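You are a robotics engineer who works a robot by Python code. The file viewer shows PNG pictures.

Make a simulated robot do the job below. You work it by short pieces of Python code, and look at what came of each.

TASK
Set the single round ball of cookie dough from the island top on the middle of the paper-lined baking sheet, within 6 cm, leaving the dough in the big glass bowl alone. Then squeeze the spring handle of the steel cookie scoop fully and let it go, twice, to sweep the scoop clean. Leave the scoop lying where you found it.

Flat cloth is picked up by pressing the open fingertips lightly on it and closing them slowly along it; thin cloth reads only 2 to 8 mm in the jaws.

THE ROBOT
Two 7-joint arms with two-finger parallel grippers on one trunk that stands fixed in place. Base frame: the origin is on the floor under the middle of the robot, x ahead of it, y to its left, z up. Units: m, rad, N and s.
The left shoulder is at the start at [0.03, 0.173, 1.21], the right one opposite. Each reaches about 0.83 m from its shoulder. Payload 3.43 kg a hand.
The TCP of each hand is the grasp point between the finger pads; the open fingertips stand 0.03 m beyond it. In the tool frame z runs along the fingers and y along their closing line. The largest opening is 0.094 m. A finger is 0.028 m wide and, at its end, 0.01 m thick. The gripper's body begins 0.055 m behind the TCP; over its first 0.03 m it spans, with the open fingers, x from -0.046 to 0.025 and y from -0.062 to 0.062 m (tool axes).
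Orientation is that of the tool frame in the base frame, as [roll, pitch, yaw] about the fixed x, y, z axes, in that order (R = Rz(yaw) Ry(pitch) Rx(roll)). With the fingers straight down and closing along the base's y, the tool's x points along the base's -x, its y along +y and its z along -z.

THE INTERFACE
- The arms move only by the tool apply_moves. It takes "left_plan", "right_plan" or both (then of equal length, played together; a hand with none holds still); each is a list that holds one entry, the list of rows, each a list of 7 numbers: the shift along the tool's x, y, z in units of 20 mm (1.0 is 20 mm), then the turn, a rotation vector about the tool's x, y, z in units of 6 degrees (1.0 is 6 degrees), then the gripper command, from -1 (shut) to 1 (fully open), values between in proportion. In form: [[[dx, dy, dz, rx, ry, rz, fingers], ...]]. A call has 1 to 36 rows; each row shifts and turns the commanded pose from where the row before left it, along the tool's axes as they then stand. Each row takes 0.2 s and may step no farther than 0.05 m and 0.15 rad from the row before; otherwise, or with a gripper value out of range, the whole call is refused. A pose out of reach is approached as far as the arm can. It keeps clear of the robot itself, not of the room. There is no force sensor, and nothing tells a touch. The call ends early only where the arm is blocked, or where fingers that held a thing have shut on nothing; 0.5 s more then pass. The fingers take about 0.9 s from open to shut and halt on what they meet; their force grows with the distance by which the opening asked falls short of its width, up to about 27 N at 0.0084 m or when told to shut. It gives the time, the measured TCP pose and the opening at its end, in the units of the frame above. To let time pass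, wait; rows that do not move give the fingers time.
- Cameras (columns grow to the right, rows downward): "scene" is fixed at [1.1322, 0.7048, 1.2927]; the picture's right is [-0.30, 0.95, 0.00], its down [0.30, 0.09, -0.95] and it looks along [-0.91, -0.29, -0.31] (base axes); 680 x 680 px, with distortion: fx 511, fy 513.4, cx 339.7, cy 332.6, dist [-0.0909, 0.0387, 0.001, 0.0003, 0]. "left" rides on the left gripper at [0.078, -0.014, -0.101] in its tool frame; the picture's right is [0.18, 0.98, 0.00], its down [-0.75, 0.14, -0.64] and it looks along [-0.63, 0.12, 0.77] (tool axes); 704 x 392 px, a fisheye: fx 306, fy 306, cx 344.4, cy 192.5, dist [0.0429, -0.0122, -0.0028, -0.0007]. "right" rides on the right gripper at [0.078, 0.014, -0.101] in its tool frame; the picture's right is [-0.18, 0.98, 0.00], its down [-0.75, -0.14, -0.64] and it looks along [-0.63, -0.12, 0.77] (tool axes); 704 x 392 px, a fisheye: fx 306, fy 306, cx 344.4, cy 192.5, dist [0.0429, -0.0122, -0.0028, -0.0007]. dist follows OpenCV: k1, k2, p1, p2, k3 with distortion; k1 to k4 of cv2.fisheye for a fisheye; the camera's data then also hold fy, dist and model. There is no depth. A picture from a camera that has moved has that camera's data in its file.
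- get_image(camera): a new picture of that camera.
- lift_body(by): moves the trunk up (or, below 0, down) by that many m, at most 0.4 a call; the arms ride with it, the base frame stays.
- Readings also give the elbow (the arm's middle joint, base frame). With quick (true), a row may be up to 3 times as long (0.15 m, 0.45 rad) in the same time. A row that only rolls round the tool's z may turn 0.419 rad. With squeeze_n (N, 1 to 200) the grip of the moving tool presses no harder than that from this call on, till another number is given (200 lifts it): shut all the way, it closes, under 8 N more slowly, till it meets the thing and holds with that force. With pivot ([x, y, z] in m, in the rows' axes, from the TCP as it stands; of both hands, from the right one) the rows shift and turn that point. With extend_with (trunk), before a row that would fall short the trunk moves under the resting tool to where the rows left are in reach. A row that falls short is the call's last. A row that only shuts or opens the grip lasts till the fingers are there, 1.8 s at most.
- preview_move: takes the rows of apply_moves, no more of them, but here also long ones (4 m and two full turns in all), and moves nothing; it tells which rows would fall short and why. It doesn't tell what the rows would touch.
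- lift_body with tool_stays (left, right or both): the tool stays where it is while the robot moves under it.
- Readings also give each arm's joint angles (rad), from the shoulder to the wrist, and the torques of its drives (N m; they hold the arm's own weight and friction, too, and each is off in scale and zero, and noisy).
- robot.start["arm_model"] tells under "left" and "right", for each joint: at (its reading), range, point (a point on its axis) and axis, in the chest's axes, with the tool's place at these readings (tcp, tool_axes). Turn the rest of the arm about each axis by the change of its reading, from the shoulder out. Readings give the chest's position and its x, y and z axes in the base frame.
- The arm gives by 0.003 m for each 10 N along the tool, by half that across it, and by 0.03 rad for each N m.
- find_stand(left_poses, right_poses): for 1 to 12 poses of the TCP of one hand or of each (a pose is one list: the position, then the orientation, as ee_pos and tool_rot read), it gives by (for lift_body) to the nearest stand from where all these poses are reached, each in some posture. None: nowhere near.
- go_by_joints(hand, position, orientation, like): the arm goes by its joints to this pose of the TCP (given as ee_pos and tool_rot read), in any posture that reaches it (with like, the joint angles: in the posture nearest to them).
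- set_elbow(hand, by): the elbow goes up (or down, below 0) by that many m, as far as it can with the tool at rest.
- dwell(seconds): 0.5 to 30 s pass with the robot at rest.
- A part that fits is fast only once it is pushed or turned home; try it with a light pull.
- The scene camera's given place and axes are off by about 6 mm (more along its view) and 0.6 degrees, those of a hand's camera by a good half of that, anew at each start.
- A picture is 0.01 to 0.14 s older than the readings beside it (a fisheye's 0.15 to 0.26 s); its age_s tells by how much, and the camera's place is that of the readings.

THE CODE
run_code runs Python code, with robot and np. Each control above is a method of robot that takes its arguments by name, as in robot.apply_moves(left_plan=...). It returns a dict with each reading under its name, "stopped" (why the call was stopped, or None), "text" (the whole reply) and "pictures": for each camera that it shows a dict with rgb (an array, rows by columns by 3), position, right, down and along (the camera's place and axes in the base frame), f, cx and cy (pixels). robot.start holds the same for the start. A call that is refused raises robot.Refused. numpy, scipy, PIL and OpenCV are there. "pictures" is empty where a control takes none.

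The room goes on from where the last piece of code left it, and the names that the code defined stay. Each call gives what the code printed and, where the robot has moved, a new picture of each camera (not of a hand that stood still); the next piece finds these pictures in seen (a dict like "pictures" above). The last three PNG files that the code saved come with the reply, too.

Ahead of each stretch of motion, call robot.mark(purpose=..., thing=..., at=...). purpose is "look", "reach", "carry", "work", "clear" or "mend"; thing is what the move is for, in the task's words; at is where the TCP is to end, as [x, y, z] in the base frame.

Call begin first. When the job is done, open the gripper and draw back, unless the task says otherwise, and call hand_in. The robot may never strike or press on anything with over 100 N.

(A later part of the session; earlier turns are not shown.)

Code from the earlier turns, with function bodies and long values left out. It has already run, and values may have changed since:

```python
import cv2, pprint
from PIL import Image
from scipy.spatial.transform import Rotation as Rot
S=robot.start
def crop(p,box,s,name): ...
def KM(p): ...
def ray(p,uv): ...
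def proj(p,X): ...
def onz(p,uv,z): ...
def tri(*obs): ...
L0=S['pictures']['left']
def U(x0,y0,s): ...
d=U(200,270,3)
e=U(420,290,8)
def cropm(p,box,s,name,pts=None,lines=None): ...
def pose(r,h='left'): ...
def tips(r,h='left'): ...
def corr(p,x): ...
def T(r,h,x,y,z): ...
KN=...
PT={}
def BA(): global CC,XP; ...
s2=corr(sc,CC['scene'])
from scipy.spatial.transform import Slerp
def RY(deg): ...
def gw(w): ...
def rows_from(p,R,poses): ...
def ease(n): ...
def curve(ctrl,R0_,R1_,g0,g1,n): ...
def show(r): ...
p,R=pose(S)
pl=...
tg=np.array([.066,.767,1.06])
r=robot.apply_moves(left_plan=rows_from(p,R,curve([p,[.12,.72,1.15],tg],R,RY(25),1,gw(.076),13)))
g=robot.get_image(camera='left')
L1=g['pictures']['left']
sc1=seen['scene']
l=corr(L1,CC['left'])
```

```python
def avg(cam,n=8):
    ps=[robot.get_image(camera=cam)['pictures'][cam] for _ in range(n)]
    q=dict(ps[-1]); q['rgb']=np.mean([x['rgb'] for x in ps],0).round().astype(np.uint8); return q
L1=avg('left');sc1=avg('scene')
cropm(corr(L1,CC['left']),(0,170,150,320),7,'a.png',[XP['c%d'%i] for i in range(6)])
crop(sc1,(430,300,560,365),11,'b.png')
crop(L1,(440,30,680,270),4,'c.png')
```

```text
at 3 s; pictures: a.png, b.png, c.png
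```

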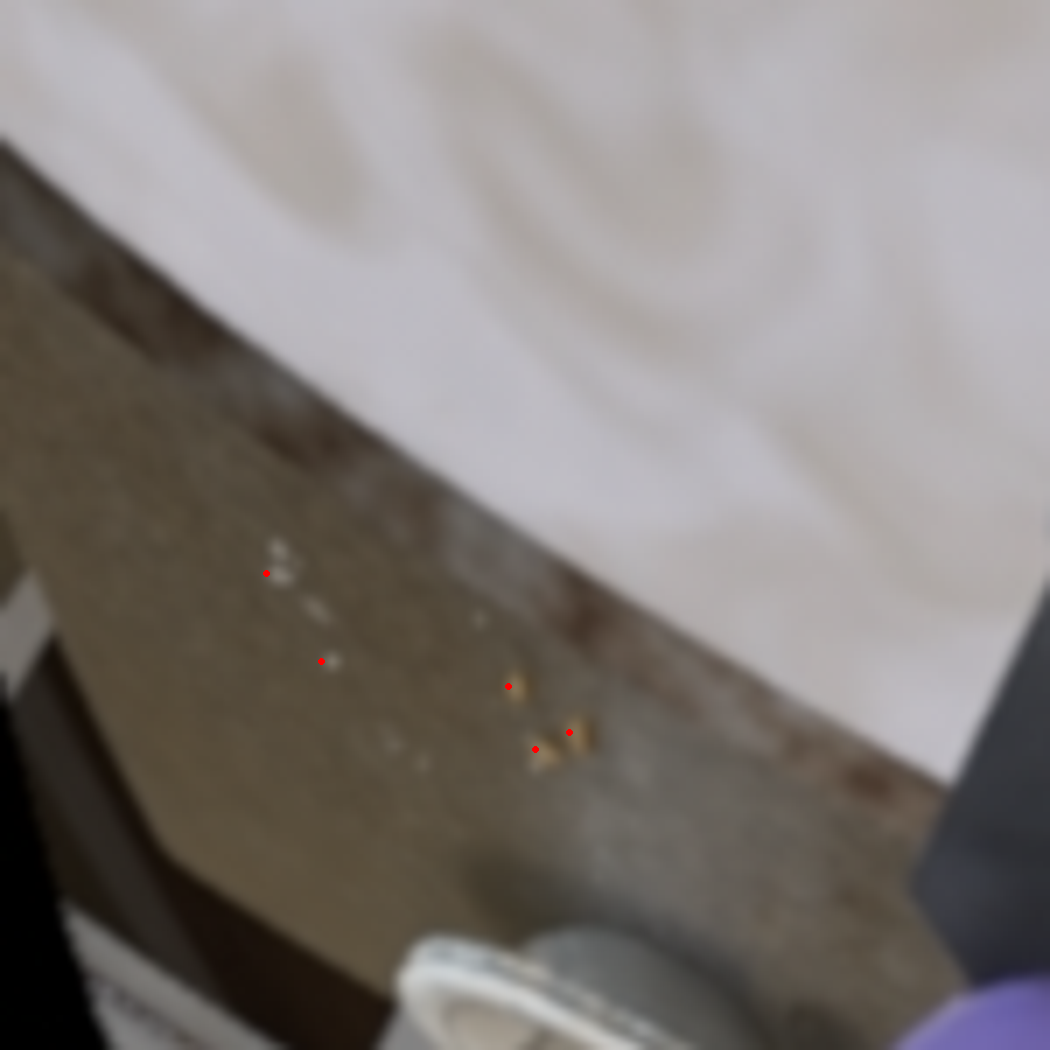

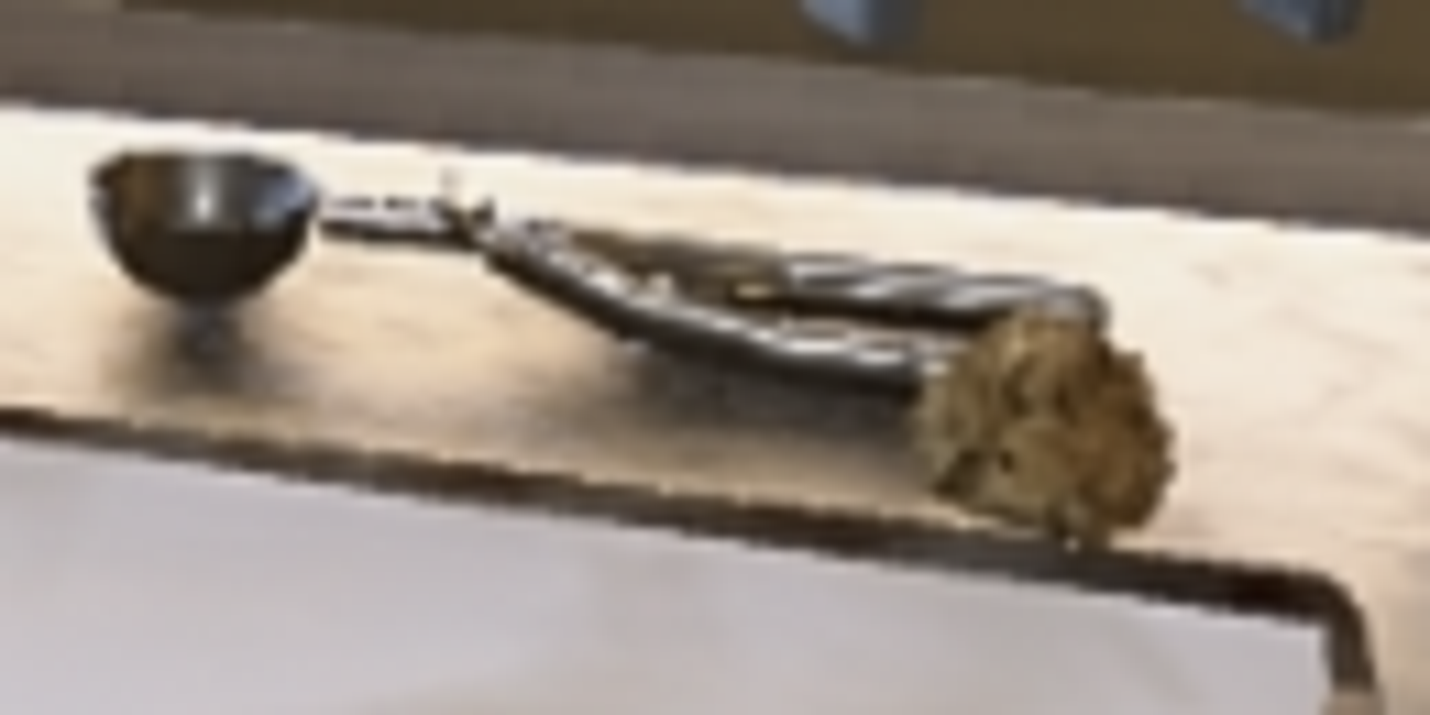

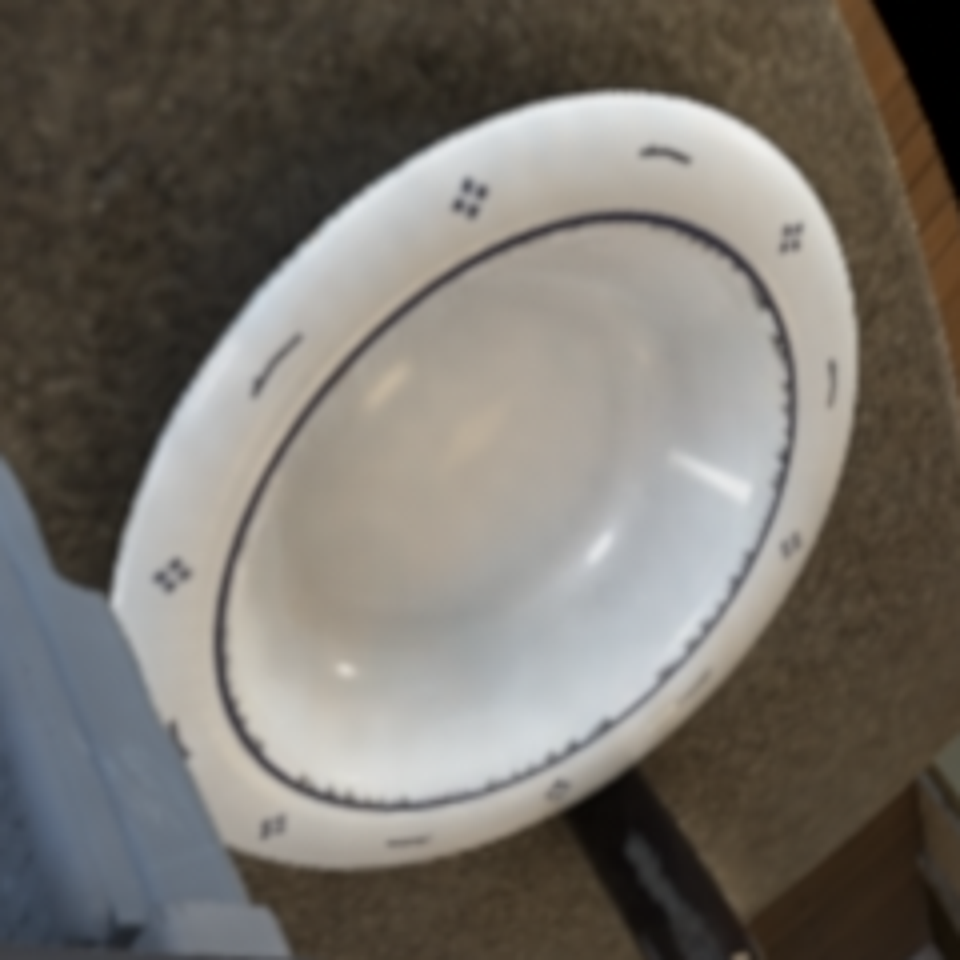

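```python
crop(sc1,(560,300,680,365),11,'b.png')
```

```text
at 3 s; pictures: b.png
```

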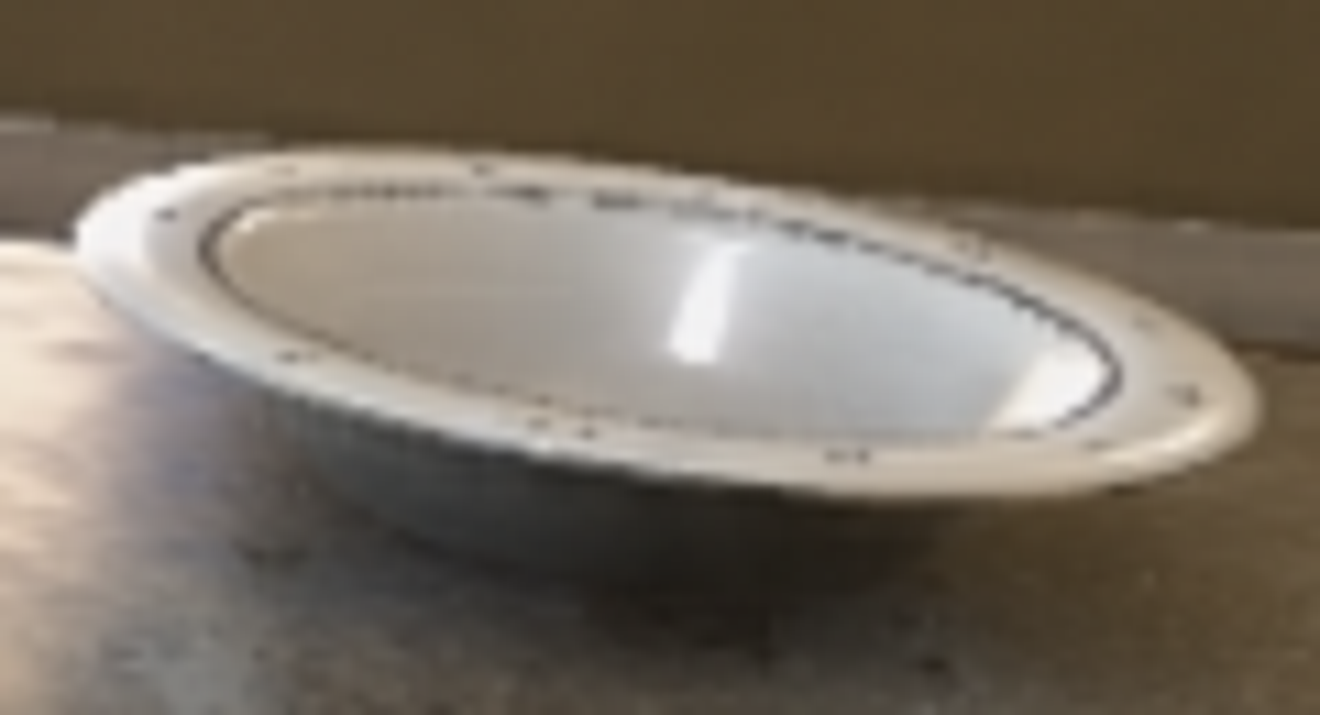

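```python
h=U(0,170,7);k=U(440,30,4);m=U(560,300,11);n_=U(280,0,6);o_=U(430,300,11);f3=U(490,260,9)
for nme,uv in [('c0',(515,686)),('c1',(578,735)),('c2',(543,754)),('c3',(275,573)),('c4',(331,661))]: PT[nme].append(('left',L1,h(*uv),1.))
for nme,u1,u2 in [('w0',(470,198),(168,214)),('w1',(172,575),(297,356)),('w2',(273,825),(848,455)),('w3',(559,790),(1186,394)),('w4',(791,546),(972,247)),('w5',(791,237),(482,169))]:
    PT[nme]=[('left',L1,k(*u1),.8),('scene',sc1,m(*u2),.6)]
PT['pc2']=[('left',L1,n_(412,1033),.8),('scene',sc1,o_(1322,628),.8)]
PT['ball']=[('left',L1,n_(507,393),1.5),('scene',sc1,o_(1045,428),1)]
w=r['left_width']/2+.005
KN+=[('scene',sc1,T(r,'left',0,-w,.03),f3(166,381),.8),('scene',sc1,T(r,'left',0,w,.03),f3(524,378),.8)]
BA()
l=corr(L1,CC['left']);s2=corr(sc1,CC['scene'])
print('handle end',onz(l,n_(830,150),.937),onz(l,n_(680,0),.937))
```

```text
cost 15.63362821541141 57 max 1.6492914388586706
scene [-0.0032  0.0014  0.0085 -0.004   0.0031 -0.0063]
left [ 0.0033 -0.0007  0.0009  0.003  -0.0009  0.0057]
right [ 0.0022 -0.0007 -0.0037  0.0016  0.0066  0.0003]
c0 [0.5832 0.5311 0.9327] [0.0012 0.001  0.0011]
c1 [0.5914 0.5505 0.9327] [0.0013 0.001  0.0012]
c2 [0.6156 0.537  0.933 ] [0.0013 0.001  0.0012]
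c3 [0.6143 0.4377 0.9304] [0.0012 0.001  0.0012]
c4 [0.6539 0.4511 0.9304] [0.0013 0.0011 0.0012]
c5 [0.4626 0.2955 0.9336] [0.001  0.0009 0.0011]
pc [0.5059 0.7826 0.9375] [0.0015 0.0017 0.0017]
w0 [-0.0484  0.8774  0.9703] [0.0011 0.0013 0.0016]
w1 [0.0441 0.8913 0.9722] [0.0009 0.0012 0.0013]
w2 [0.0758 0.9791 0.9723] [0.0011 0.0014 0.0012]
w3 [0.0158 1.0505 0.9727] [0.0012 0.0016 0.0013]
w4 [-0.0758  1.0349  0.9724] [0.0014 0.0018 0.0014]
w5 [-0.1084  0.9479  0.9712] [0.0016 0.0017 0.0016]
pc2 [0.1253 0.8179 0.9389] [0.0012 0.001  0.0016]
ball [0.0402 0.771  0.9429] [0.0012 0.0011 0.0023]
handle end [-0.0058  0.784   0.937 ] [-0.0087  0.7593  0.937 ]
at 3 s; pictures: none, as the robot has not moved
```

```python
cp,cR=tg,RY(25)
p,R=pose(r)
tg2=np.array([.0405,.771,.965])
robot.mark(purpose='reach',thing='ball of cookie dough',at=list(tg2))
r=robot.apply_moves(left_plan=rows_from(p,R,curve([p,[.0405,.771,1.03],[.0405,.771,1.0],tg2],R,RY(25),gw(.076),gw(.076),7)))
show(r); r2=r
```

```text
{'stopped': None, 'time': 5.0, 'left_ee_pos': [0.0405, 0.7712, 0.9655], 'left_tool_rot': [3.139, -0.005, -2.707], 'left_width': 0.0763, 'left_joint angles': [1.445, 0.911, -0.269, 0.805, 0.232, 1.094, -1.21], 'left_joint torques': [-0.48, -15.84, -0.04, -6.17, 0.0, 0.01, 0.25], 'left_elbow': [0.055, 0.4912, 1.2777], 'chest position': [-0.0002, 0.0, 1.2094]}
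at 5 s; pictures: scene, left
```

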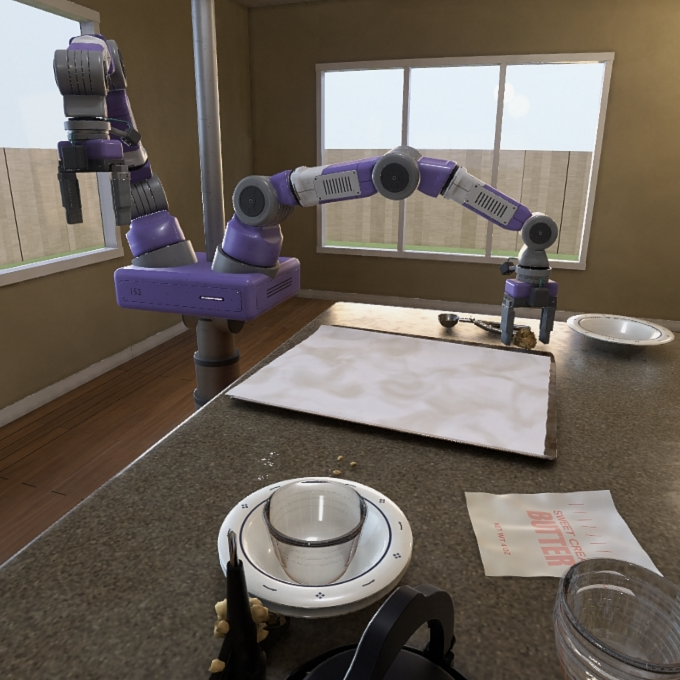

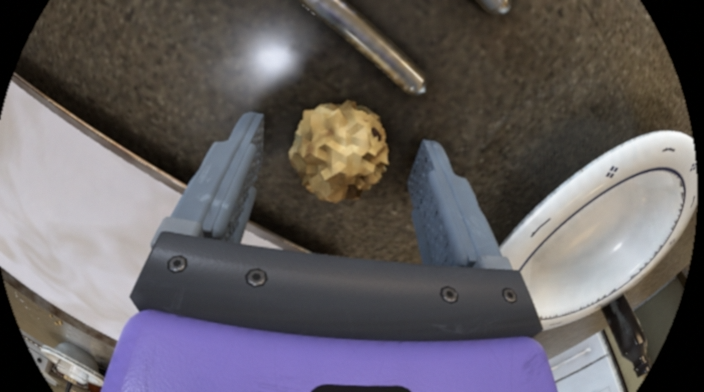

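```python
L2=avg('left',4);sc2=avg('scene',3);l2=corr(L2,CC['left'])
cropm(l2,(270,0,530,220),5,'a.png',[XP['ball']]);cropm(corr(sc2,CC['scene']),(470,290,570,365),11,'b.png',tips(r))
print(tri((l,n_(507,393)),(l2,(339,151))))
# table height by plane sweep
def ortho(p,x0,x1,y0,y1,z,res=.0005):
    xs=np.arange(x0,x1,res);ys=np.arange(y1,y0,-res);X,Y=np.meshgrid(xs,ys)
    uv=proj(p,np.stack([X.ravel(),Y.ravel(),np.full(X.size,z)],1)).astype(np.float32)
    return cv2.remap(p['rgb'],uv[:,0].reshape(X.shape),uv[:,1].reshape(X.shape),cv2.INTER_CUBIC)
def hp(im):
    g=im.astype(np.float32).mean(2);g=cv2.GaussianBlur(g,(0,0),1.5)-cv2.GaussianBlur(g,(0,0),6);return (g-g.mean())/g.std()
for box in [(.005,.04,.80,.83),(.01,.05,.68,.72),(.075,.10,.76,.81)]:
    zs=np.arange(.91,.945,.001);cs=[(hp(ortho(l,*box,z))*hp(ortho(l2,*box,z))).mean() for z in zs];print(box,zs[np.argmax(cs)],max(cs))
```

```text
(array([0.0419, 0.7726, 0.9347]), [0.0002, 0.0002])
(0.005, 0.04, 0.8, 0.83) 0.92 0.31920782
(0.01, 0.05, 0.68, 0.72) 0.925 0.13680787
(0.075, 0.1, 0.76, 0.81) 0.924 0.43564355
at 5 s; pictures: a.png, b.png
```

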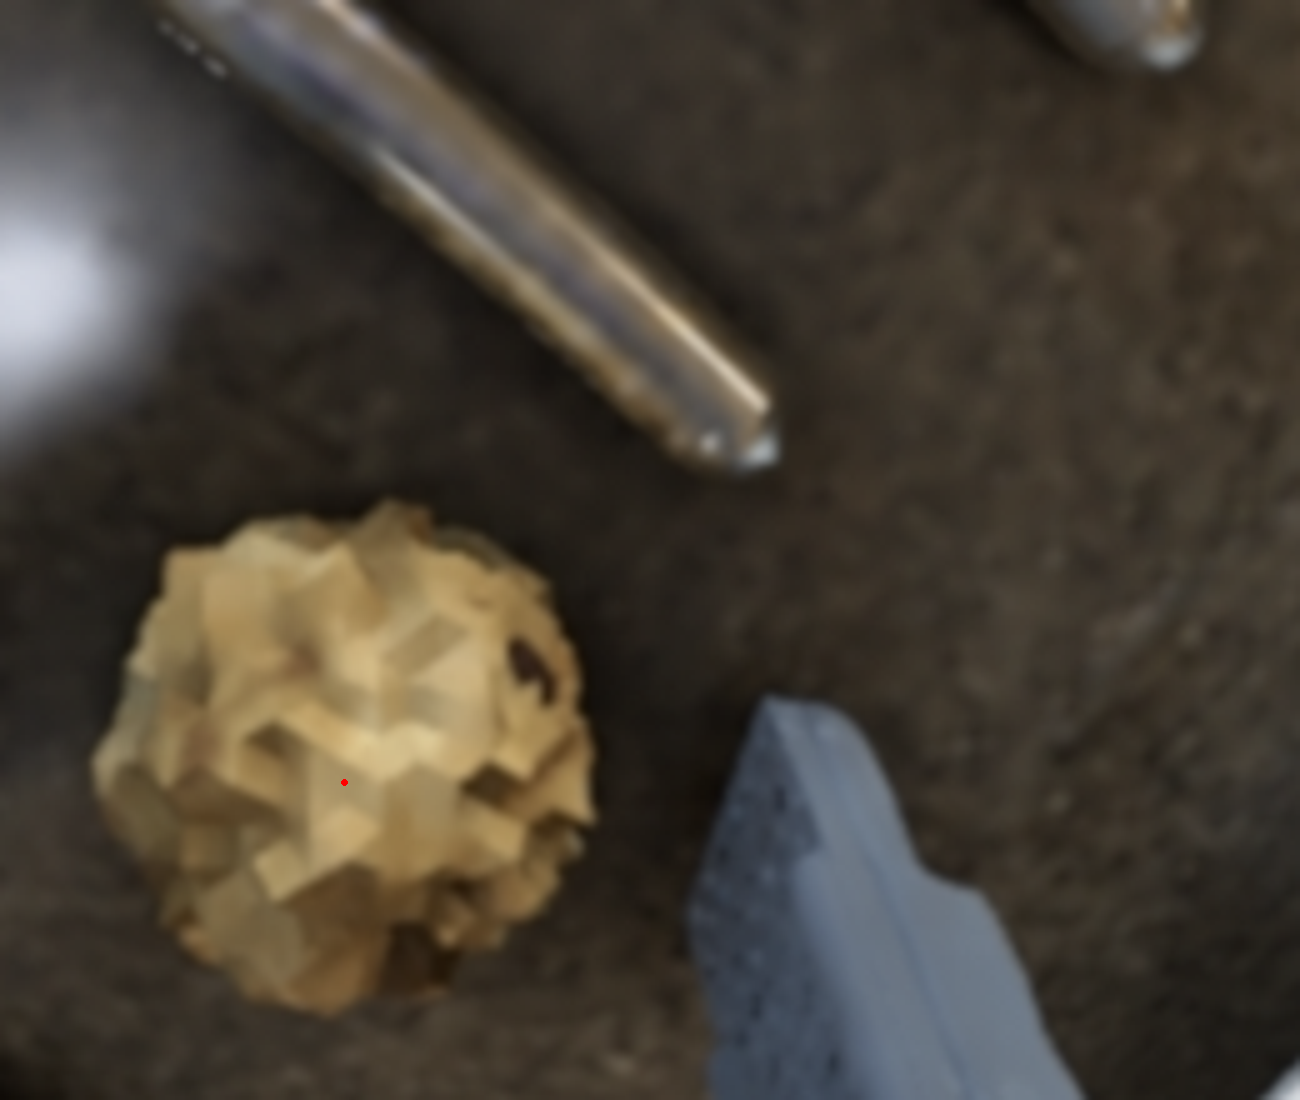

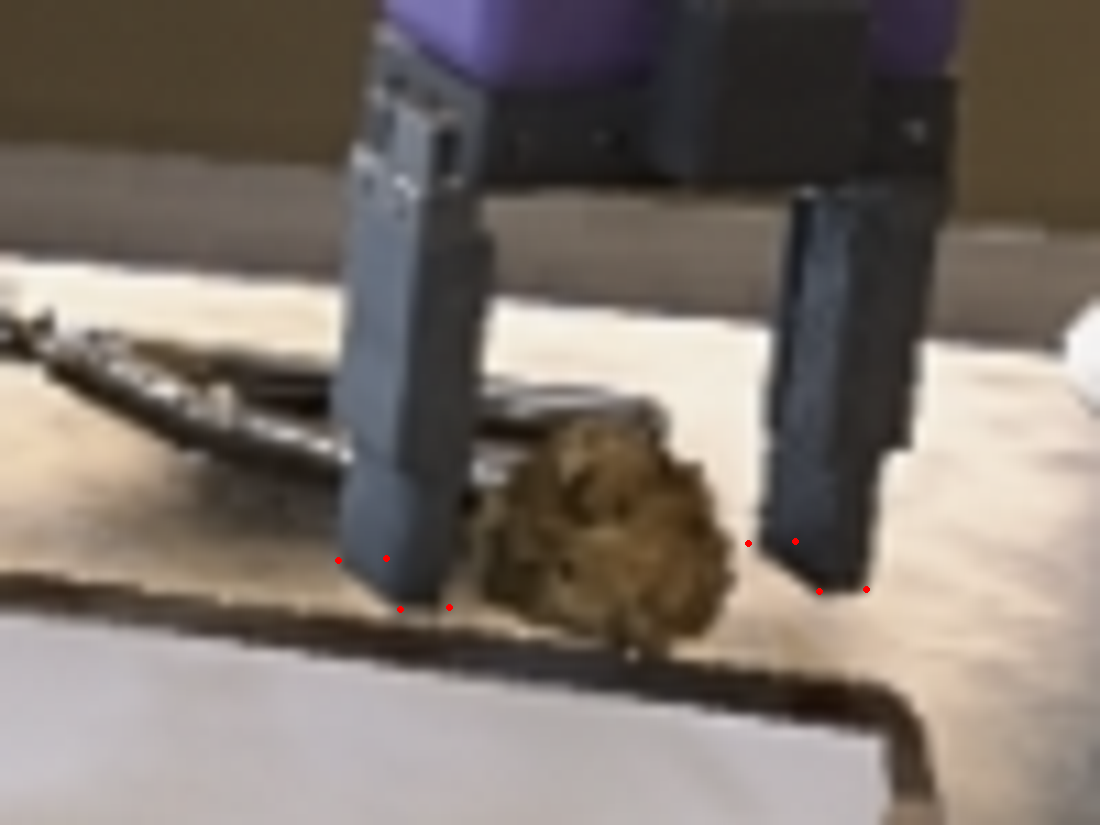

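```python
q2=U(270,0,5)
PT['ball'].append(('left',L2,q2(348,757),2))
PT['chip']=[('left',L1,n_(655,292),.7),('left',L2,q2(530,667),.7)]
PT['pit']=[('left',L1,n_(466,328),.7),('left',L2,q2(268,740),.7)]
PT['pit2']=[('left',L1,n_(630,376),.7),('left',L2,q2(492,786),.7)]
PT['hend']=[('left',L1,n_(843,160),1),('left',L2,q2(772,460),1)]
def match(pa,pb,X,half=.012,srch=.006,res=.0005):
    A=hp(ortho(pa,X[0]-half,X[0]+half,X[1]-half,X[1]+half,X[2]));B=hp(ortho(pb,X[0]-half-srch,X[0]+half+srch,X[1]-half-srch,X[1]+half+srch,X[2]))
    M=cv2.matchTemplate(B,A,cv2.TM_CCOEFF_NORMED);M=cv2.resize(M,None,fx=5,fy=5,interpolation=cv2.INTER_CUBIC);_,v,_,(i,j)=cv2.minMaxLoc(M);i=(i-2)/5;j=(j-2)/5
    Xb=np.array(X)+[i*res-srch,srch-j*res,0]
    return v,proj(pa,X)[0],proj(pb,Xb)[0],Xb-X
for nme in ('w0','w1','w5'):
    v,ua,ub,dd=match(l,l2,XP[nme],.007);print(nme,v,dd); PT[nme].append(('left',L2,ub,.8))
for i,X in enumerate([(.02,.825),(.085,.78),(.085,.80),(0,.82),(.03,.69),(.05,.68),(.03,.66),(-.02,.825),(.0,.845)]):
    v,ua,ub,dd=match(l,l2,np.array([*X,.925]));print(X,round(v,2),dd,tri((l,ua),(l2,ub)))
    if v>.55: PT['t%d'%i]=[('left',L1,ua,.6),('left',L2,ub,.6)]
BA()
```

```text
w0 0.9549815058708191 [-0.0002 -0.0031  0.    ]
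w1 0.2478705644607544 [-0.0038 -0.0012  0.    ]
w5 0.4246654808521271 [ 0.0051 -0.0062  0.    ]
(0.02, 0.825) 0.25 [0.0033 0.0043 0.    ] (array([0.0185, 0.8189, 0.9391]), [0.0001, 0.0001])
(0.085, 0.78) 0.21 [-0.0062  0.0032  0.    ] (array([0.0885, 0.7854, 0.9132]), [0.0027, 0.0027])
(0.085, 0.8) 0.69 [-0.0007 -0.0006  0.    ] (array([0.0858, 0.8005, 0.923 ]), [0.0001, 0.0001])
(0, 0.82) 0.56 [-0.0004 -0.0012  0.    ] (array([0.0002, 0.8216, 0.9209]), [0.0002, 0.0002])
(0.03, 0.69) 0.38 [-0.0012  0.0039  0.    ] (array([0.0319, 0.6901, 0.9156]), [0.0016, 0.0016])
(0.05, 0.68) 0.25 [ 0.0062 -0.0053  0.    ] (array([0.0451, 0.683 , 0.9449]), [0.0009, 0.0009])
code13:11: RuntimeWarning: invalid value encountered in divide
  g=im.astype(np.float32).mean(2);g=cv2.GaussianBlur(g,(0,0),1.5)-cv2.GaussianBlur(g,(0,0),6);return (g-g.mean())/g.std()
(0.03, 0.66) 0.0 [-0.0062  0.0062  0.    ] (array([0.035 , 0.6514, 0.8919]), [0.0005, 0.0005])
(-0.02, 0.825) 0.93 [-0.0003 -0.0012  0.    ] (array([-0.0202,  0.8269,  0.9206]), [0.0001, 0.0001])
(0.0, 0.845) 0.9 [-0.0004 -0.0009  0.    ] (array([0.0001, 0.8464, 0.9222]), [0.0, 0.0])
cost 33.251921637119636 73 max 2.535462614054609
scene [-0.0036 -0.0004  0.0072 -0.0065  0.0038 -0.0055]
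left [ 0.0033 -0.0003  0.0001  0.0046 -0.0008  0.005 ]
right [ 0.0018 -0.0007 -0.0038  0.0015  0.0066  0.0001]
c0 [0.5831 0.5311 0.9324] [0.0012 0.001  0.0011]
c1 [0.5913 0.5504 0.9324] [0.0012 0.001  0.0011]
c2 [0.6156 0.5369 0.9328] [0.0012 0.001  0.0011]
c3 [0.6143 0.4374 0.9302] [0.0012 0.001  0.0011]
c4 [0.654  0.4509 0.9302] [0.0013 0.001  0.0011]
c5 [0.4625 0.2951 0.9335] [0.001  0.0009 0.0011]
pc [0.5056 0.7833 0.9369] [0.0015 0.0017 0.0016]
w0 [-0.0497  0.879   0.9679] [0.0008 0.0012 0.0011]
w1 [0.0425 0.8934 0.9704] [0.0008 0.0011 0.001 ]
w2 [0.0759 0.9804 0.9714] [0.0011 0.0013 0.0012]
w3 [0.0153 1.0522 0.9717] [0.0012 0.0015 0.0013]
w4 [-0.0769  1.0368  0.9712] [0.0014 0.0017 0.0014]
w5 [-0.108   0.9496  0.9691] [0.0011 0.0015 0.0012]
pc2 [0.1258 0.8183 0.9378] [0.0012 0.001  0.0015]
ball [0.0397 0.771  0.9403] [0.0011 0.0009 0.0019]
chip [0.0193 0.7765 0.9454] [0.0009 0.0009 0.0023]
pit [0.0344 0.7594 0.9541] [0.0009 0.0007 0.0019]
pit2 [0.0282 0.7786 0.952 ] [0.0009 0.0009 0.002 ]
hend [-0.0064  0.7878  0.9294] [0.0008 0.0018 0.0044]
t2 [0.0852 0.8    0.924 ] [0.0013 0.001  0.0019]
t3 [-0.0002  0.8209  0.9221] [0.0007 0.0015 0.0025]
t7 [-0.0206  0.8261  0.9219] [0.0006 0.0016 0.0026]
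t8 [-0.0004  0.8457  0.9233] [0.0007 0.0016 0.0022]
at 5 s; pictures: none, as the robot has not moved
```

```python
p,R=pose(r)
tg3=np.array([.0402,.7712,.9605])
robot.mark(purpose='reach',thing='ball of cookie dough',at=list(tg3))
r=robot.apply_moves(left_plan=rows_from(p,R,[(tg3,R,-1),(tg3,R,-1)]),squeeze_n=5)
show(r); r3=r
```

```text
{'stopped': None, 'time': 5.9, 'left_ee_pos': [0.041, 0.7708, 0.9607], 'left_tool_rot': [3.136, -0.006, -2.7], 'left_width': 0.0639, 'left_joint angles': [1.447, 0.923, -0.269, 0.798, 0.236, 1.091, -1.203], 'left_joint torques': [-0.96, -15.65, 0.09, -5.8, -0.07, 0.09, 0.28], 'left_elbow': [0.0578, 0.4894, 1.2728], 'chest position': [-0.0002, -0.0001, 1.2094]}
at 6 s; pictures: scene, left
```

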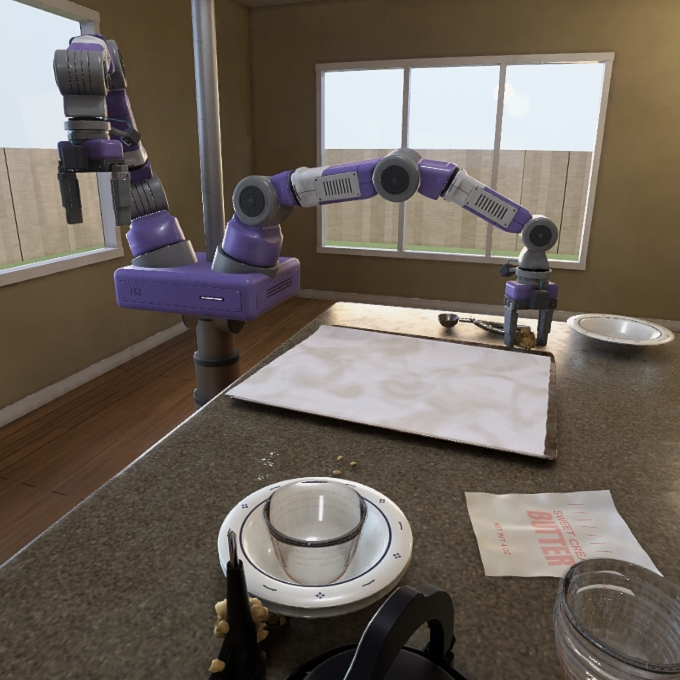

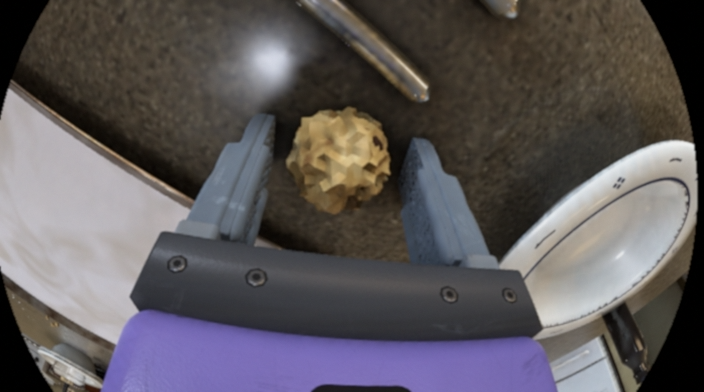

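```python
r=robot.apply_moves(left_plan=[[[0,0,0,0,0,0,-1]]])
show(r); r3=r
```

```text
{'stopped': None, 'time': 7.9, 'left_ee_pos': [0.0415, 0.7712, 0.9605], 'left_tool_rot': [3.135, -0.004, -2.7], 'left_width': 0.0369, 'left_joint angles': [1.447, 0.925, -0.269, 0.794, 0.236, 1.091, -1.201], 'left_joint torques': [-0.7, -16.09, -0.19, -5.62, -0.03, 0.07, 0.22], 'left_elbow': [0.0538, 0.4907, 1.2714], 'chest position': [-0.0002, -0.0001, 1.2094]}
at 8 s; pictures: scene, left
```

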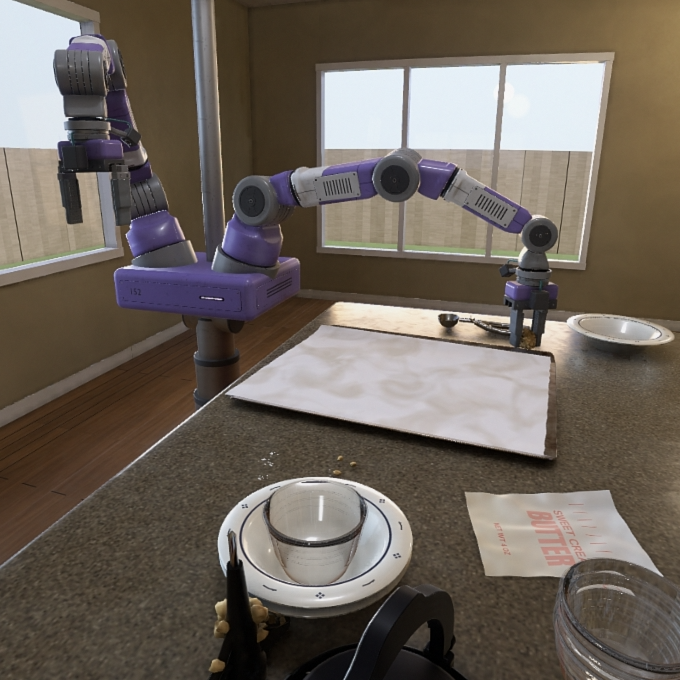

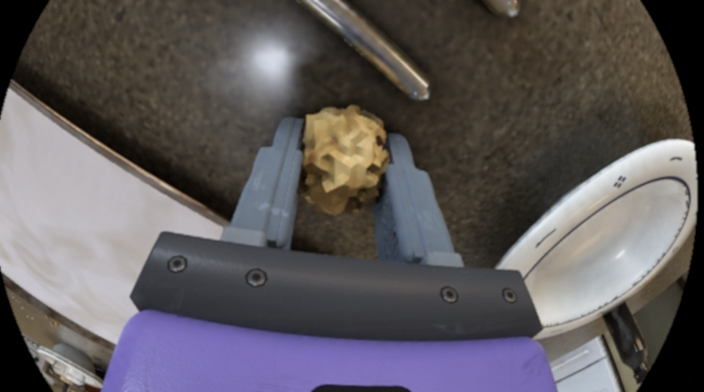

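```python
g=robot.get_image(camera='left');print(g['text']);L3=g['pictures']['left']
crop(L3,(270,0,530,220),5,'a.png')
s2=corr(sc1,CC['scene'])
P=np.array([onz(s2,d(*q),.94) for q in [(88,382),(375,165),(1062,248),(1070,570)]]);print(P,P.mean(0))
P=np.array([XP['c5'],XP['pc'],XP['pc2'],onz(s2,d(363,167),.935)]);print(P,P.mean(0))
Image.fromarray(ortho(s2,-.15,.65,.25,.9,.936,.001)).save('b.png')
l0=corr(L0,CC['left']);l=corr(L1,CC['left'])
Image.fromarray(np.hstack([ortho(l0,.05,.6,.25,.9,.936,.001),ortho(l,.05,.6,.25,.9,.936,.001)])).save('c.png')
```

```text
taken
[[0.4831 0.316  0.94  ]
 [0.0794 0.3364 0.94  ]
 [0.1045 0.826  0.94  ]
 [0.5178 0.7977 0.94  ]] [0.2962 0.569  0.94  ]
[[0.4625 0.2951 0.9335]
 [0.5056 0.7833 0.9369]
 [0.1258 0.8183 0.9378]
 [0.0722 0.3242 0.935 ]] [0.2915 0.5552 0.9358]
at 8 s; pictures: a.png, b.png, c.png
```

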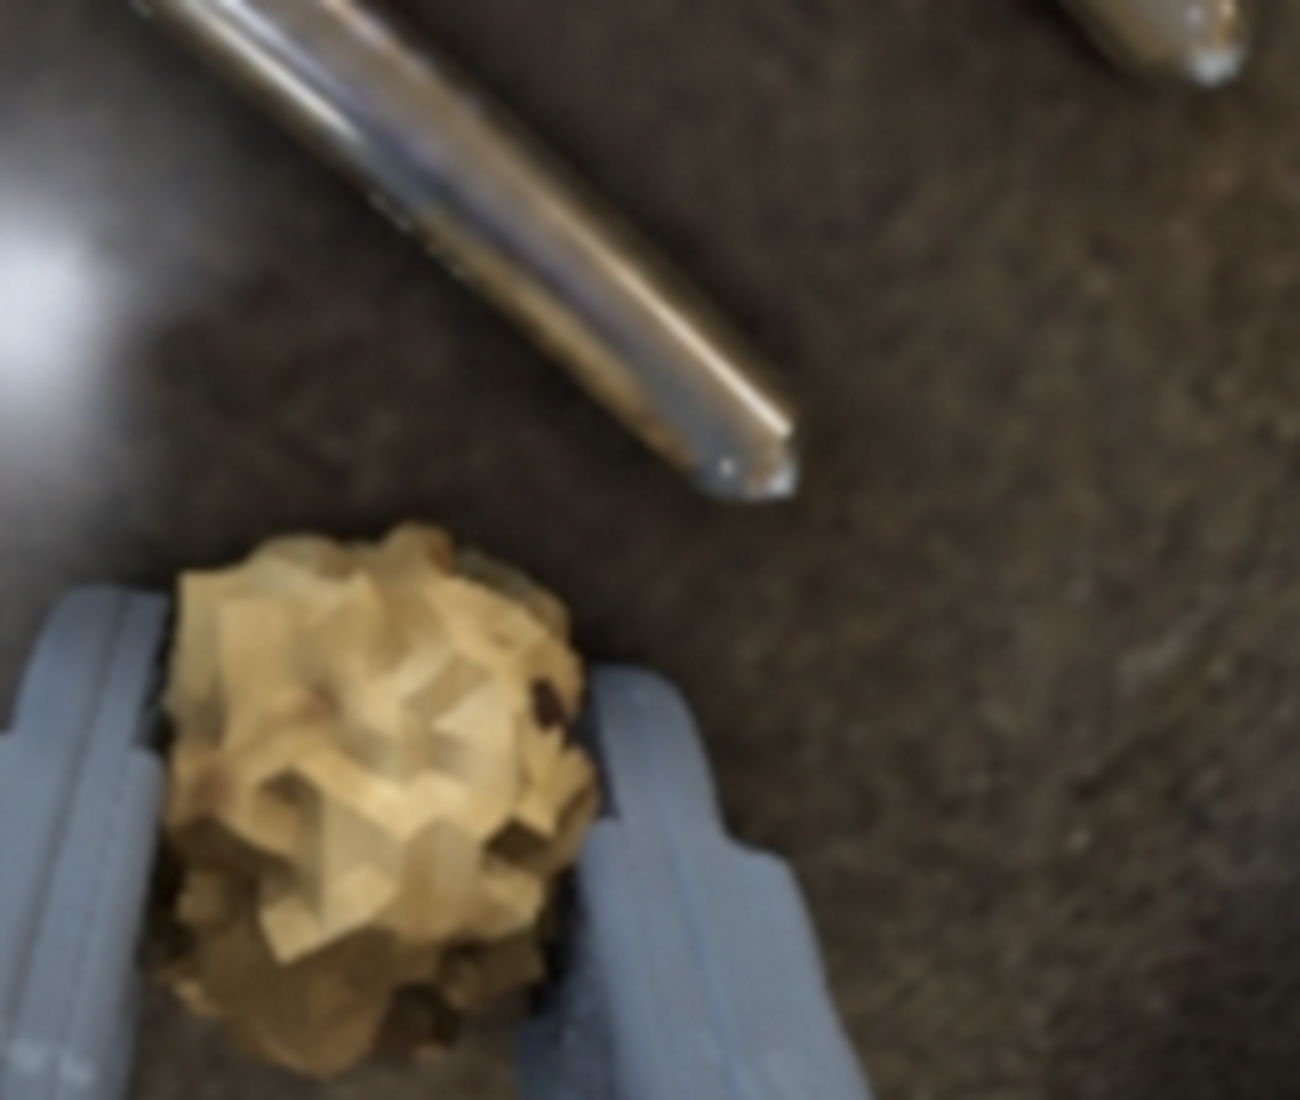

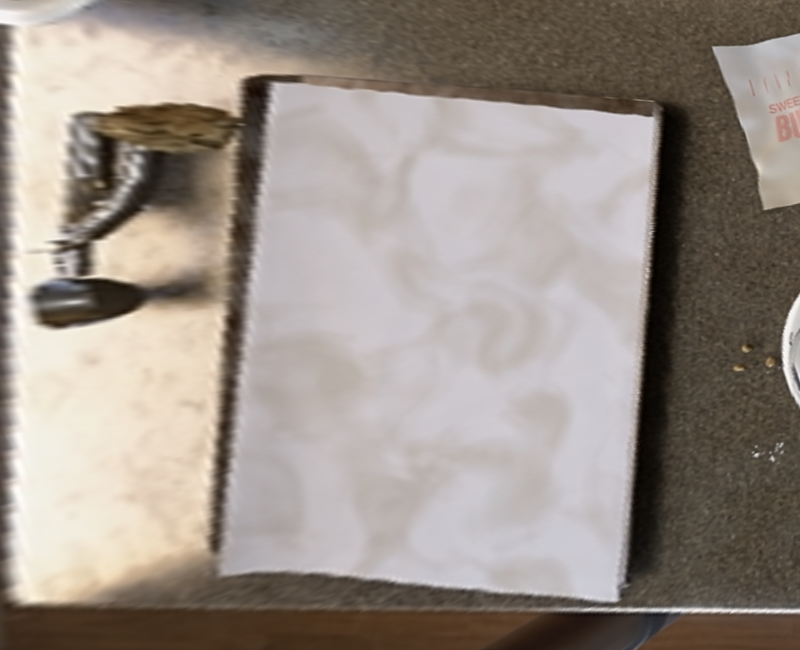

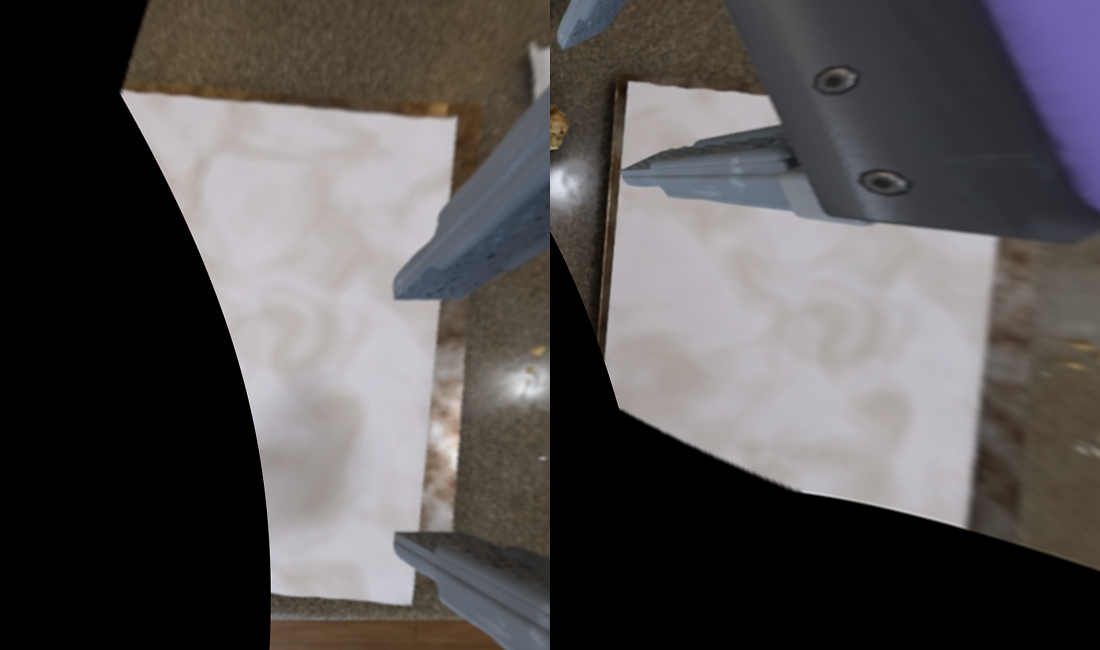

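```python
def hp2(im):
    g=im.astype(np.float32).mean(2);g=cv2.GaussianBlur(g,(0,0),2)-cv2.GaussianBlur(g,(0,0),10);return (g-g.mean())/g.std()
box=(.27,.41,.53,.66);zs=np.arange(.92,.95,.001)
for A,B in((l0,l),(l0,s2),(l,s2)):
    cs=[(hp2(ortho(A,*box,z,.001))*hp2(ortho(B,*box,z,.001))).mean() for z in zs];print(zs[np.argmax(cs)],max(cs))
p,R=pose(r)
mid=np.array([.297,.563,.99])
robot.mark(purpose='carry',thing='ball of cookie dough',at=[.297,.563,.968])
r=robot.apply_moves(left_plan=rows_from(p,R,curve([p,p+[0,0,.12],mid+[0,0,.09],mid],R,RY(25),-1,-1,15)),squeeze_n=3)
show(r); r4=r
```

```text
0.934 0.051404726
0.927 0.08925163
0.933 0.94913507
{'stopped': None, 'time': 11.4, 'left_ee_pos': [0.2968, 0.5627, 0.9919], 'left_tool_rot': [-3.138, 0.003, -2.707], 'left_width': 0.0364, 'left_joint angles': [0.705, 0.543, -0.335, 1.658, -0.035, 0.674, -0.513], 'left_joint torques': [-3.29, -12.0, 1.21, -4.47, 0.06, 0.0, 0.2], 'left_elbow': [0.1729, 0.3884, 1.4047], 'chest position': [-0.0003, -0.0001, 1.2094]}
at 11 s; pictures: scene, left
```

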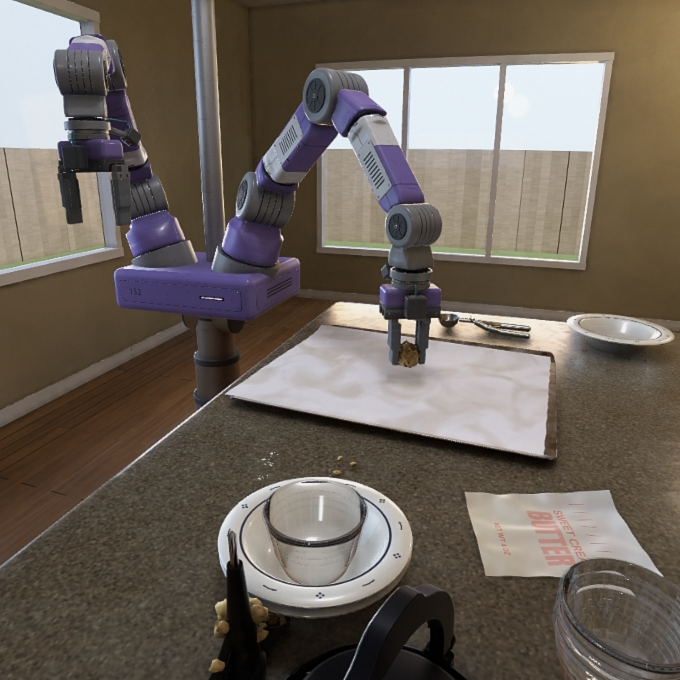

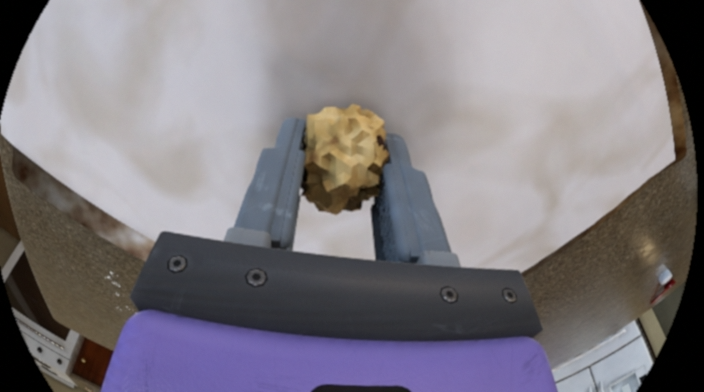

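```python
sc4=avg('scene',2);L4=seen['left'];s4=corr(sc4,CC['scene']);l4=corr(L4,CC['left'])
cropm(s4,(375,325,445,395),14,'a.png',list(tips(r))+[[.297,.563,.933]])
crop(sc4,(430,300,560,365),11,'b.png')
for box in [(.27,.36,.63,.72),(.30,.40,.40,.50)]:
  for A in (l,s2):
    cs=[(hp2(ortho(A,*box,z,.001))*hp2(ortho(l4,*box,z,.001))).mean() for z in zs];print(zs[np.argmax(cs)],max(cs))
```

```text
0.92 0.07974376
0.92 0.29231802
0.928 0.8015884
0.933 0.9664606
at 11 s; pictures: a.png, b.png
```

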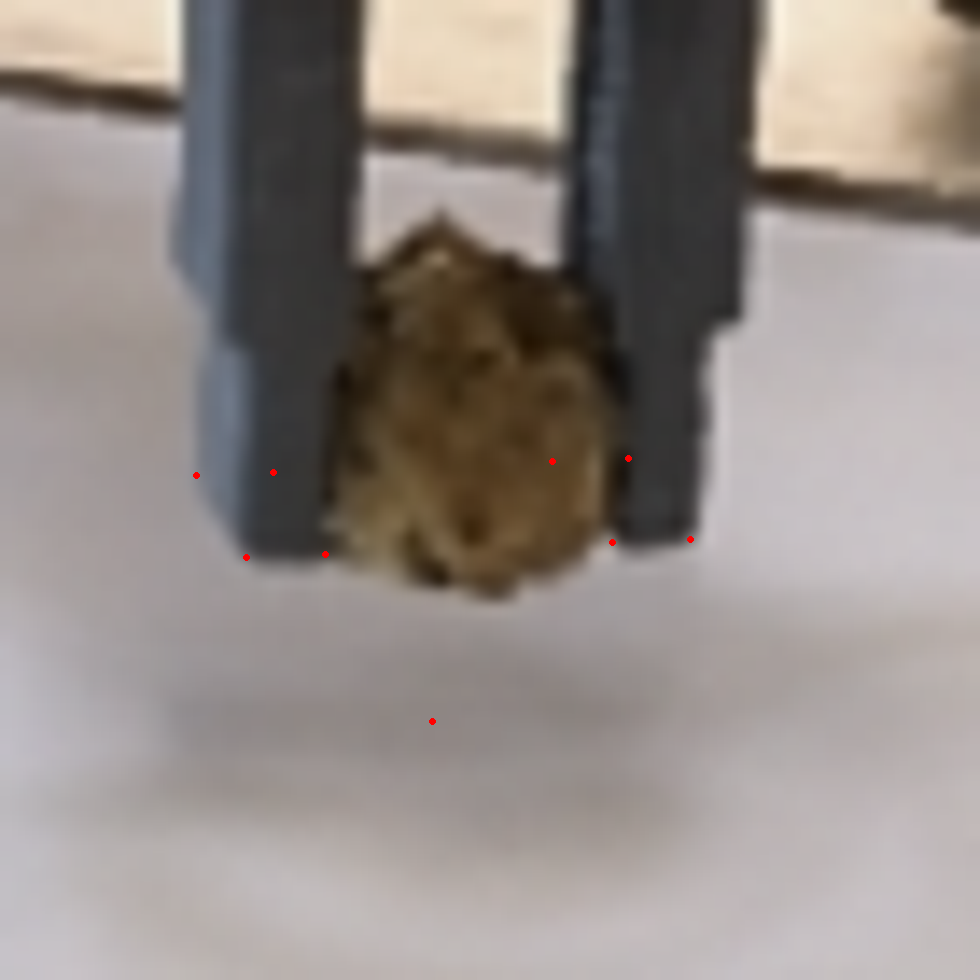

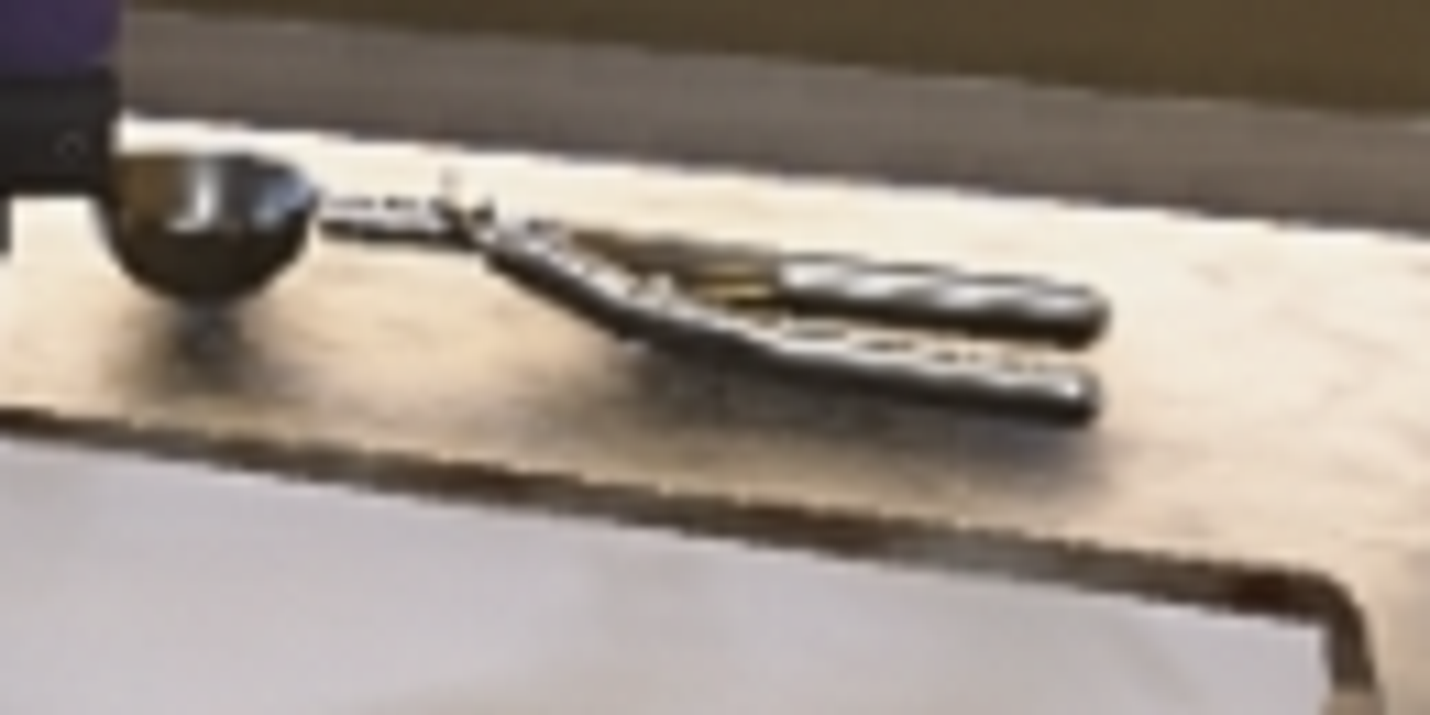

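```python
p,R=pose(r)
dn=np.array([.297,.563,.9665])
robot.mark(purpose='carry',thing='ball of cookie dough',at=list(dn))
r=robot.apply_moves(left_plan=rows_from(p,R,curve([p,dn],R,RY(25),-1,-1,4)))
show(r); r5=r
s5=corr(robot.get_image(camera='scene')['pictures']['scene'],CC['scene'])
cropm(s5,(375,335,445,405),14,'a.png',list(tips(r))+[[.297,.563,.933]])
l2=corr(L2,CC['left'])
print('near end',tri((l2,q2(725,425)),(s4,o_(1072,393))),'far end',tri((l2,q2(1150,20)),(s4,o_(1078,315))))
print('near arm',onz(l2,q2(250,10),.937),'bowl',onz(s4,o_(205,190),.952),'neck',onz(s4,o_(470,225),.947))
```

```text
{'stopped': None, 'time': 12.7, 'left_ee_pos': [0.2961, 0.5637, 0.9656], 'left_tool_rot': [-3.138, 0.003, -2.707], 'left_width': 0.0364, 'left_joint angles': [0.731, 0.599, -0.321, 1.649, -0.019, 0.623, -0.525], 'left_joint torques': [-3.48, -12.07, 0.79, -4.43, -0.01, 0.0, 0.23], 'left_elbow': [0.177, 0.3948, 1.392], 'chest position': [-0.0002, -0.0001, 1.2094]}
near end (array([-0.0069,  0.7796,  0.9345]), [0.0002, 0.0002]) far end (array([-0.06  ,  0.7831,  0.9352]), [0.0007, 0.0007])
near arm [-0.0125  0.7252  0.937 ] bowl [-0.033   0.6018  0.952 ] neck [-0.0425  0.6568  0.947 ]
at 13 s; pictures: scene, left, a.png
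```

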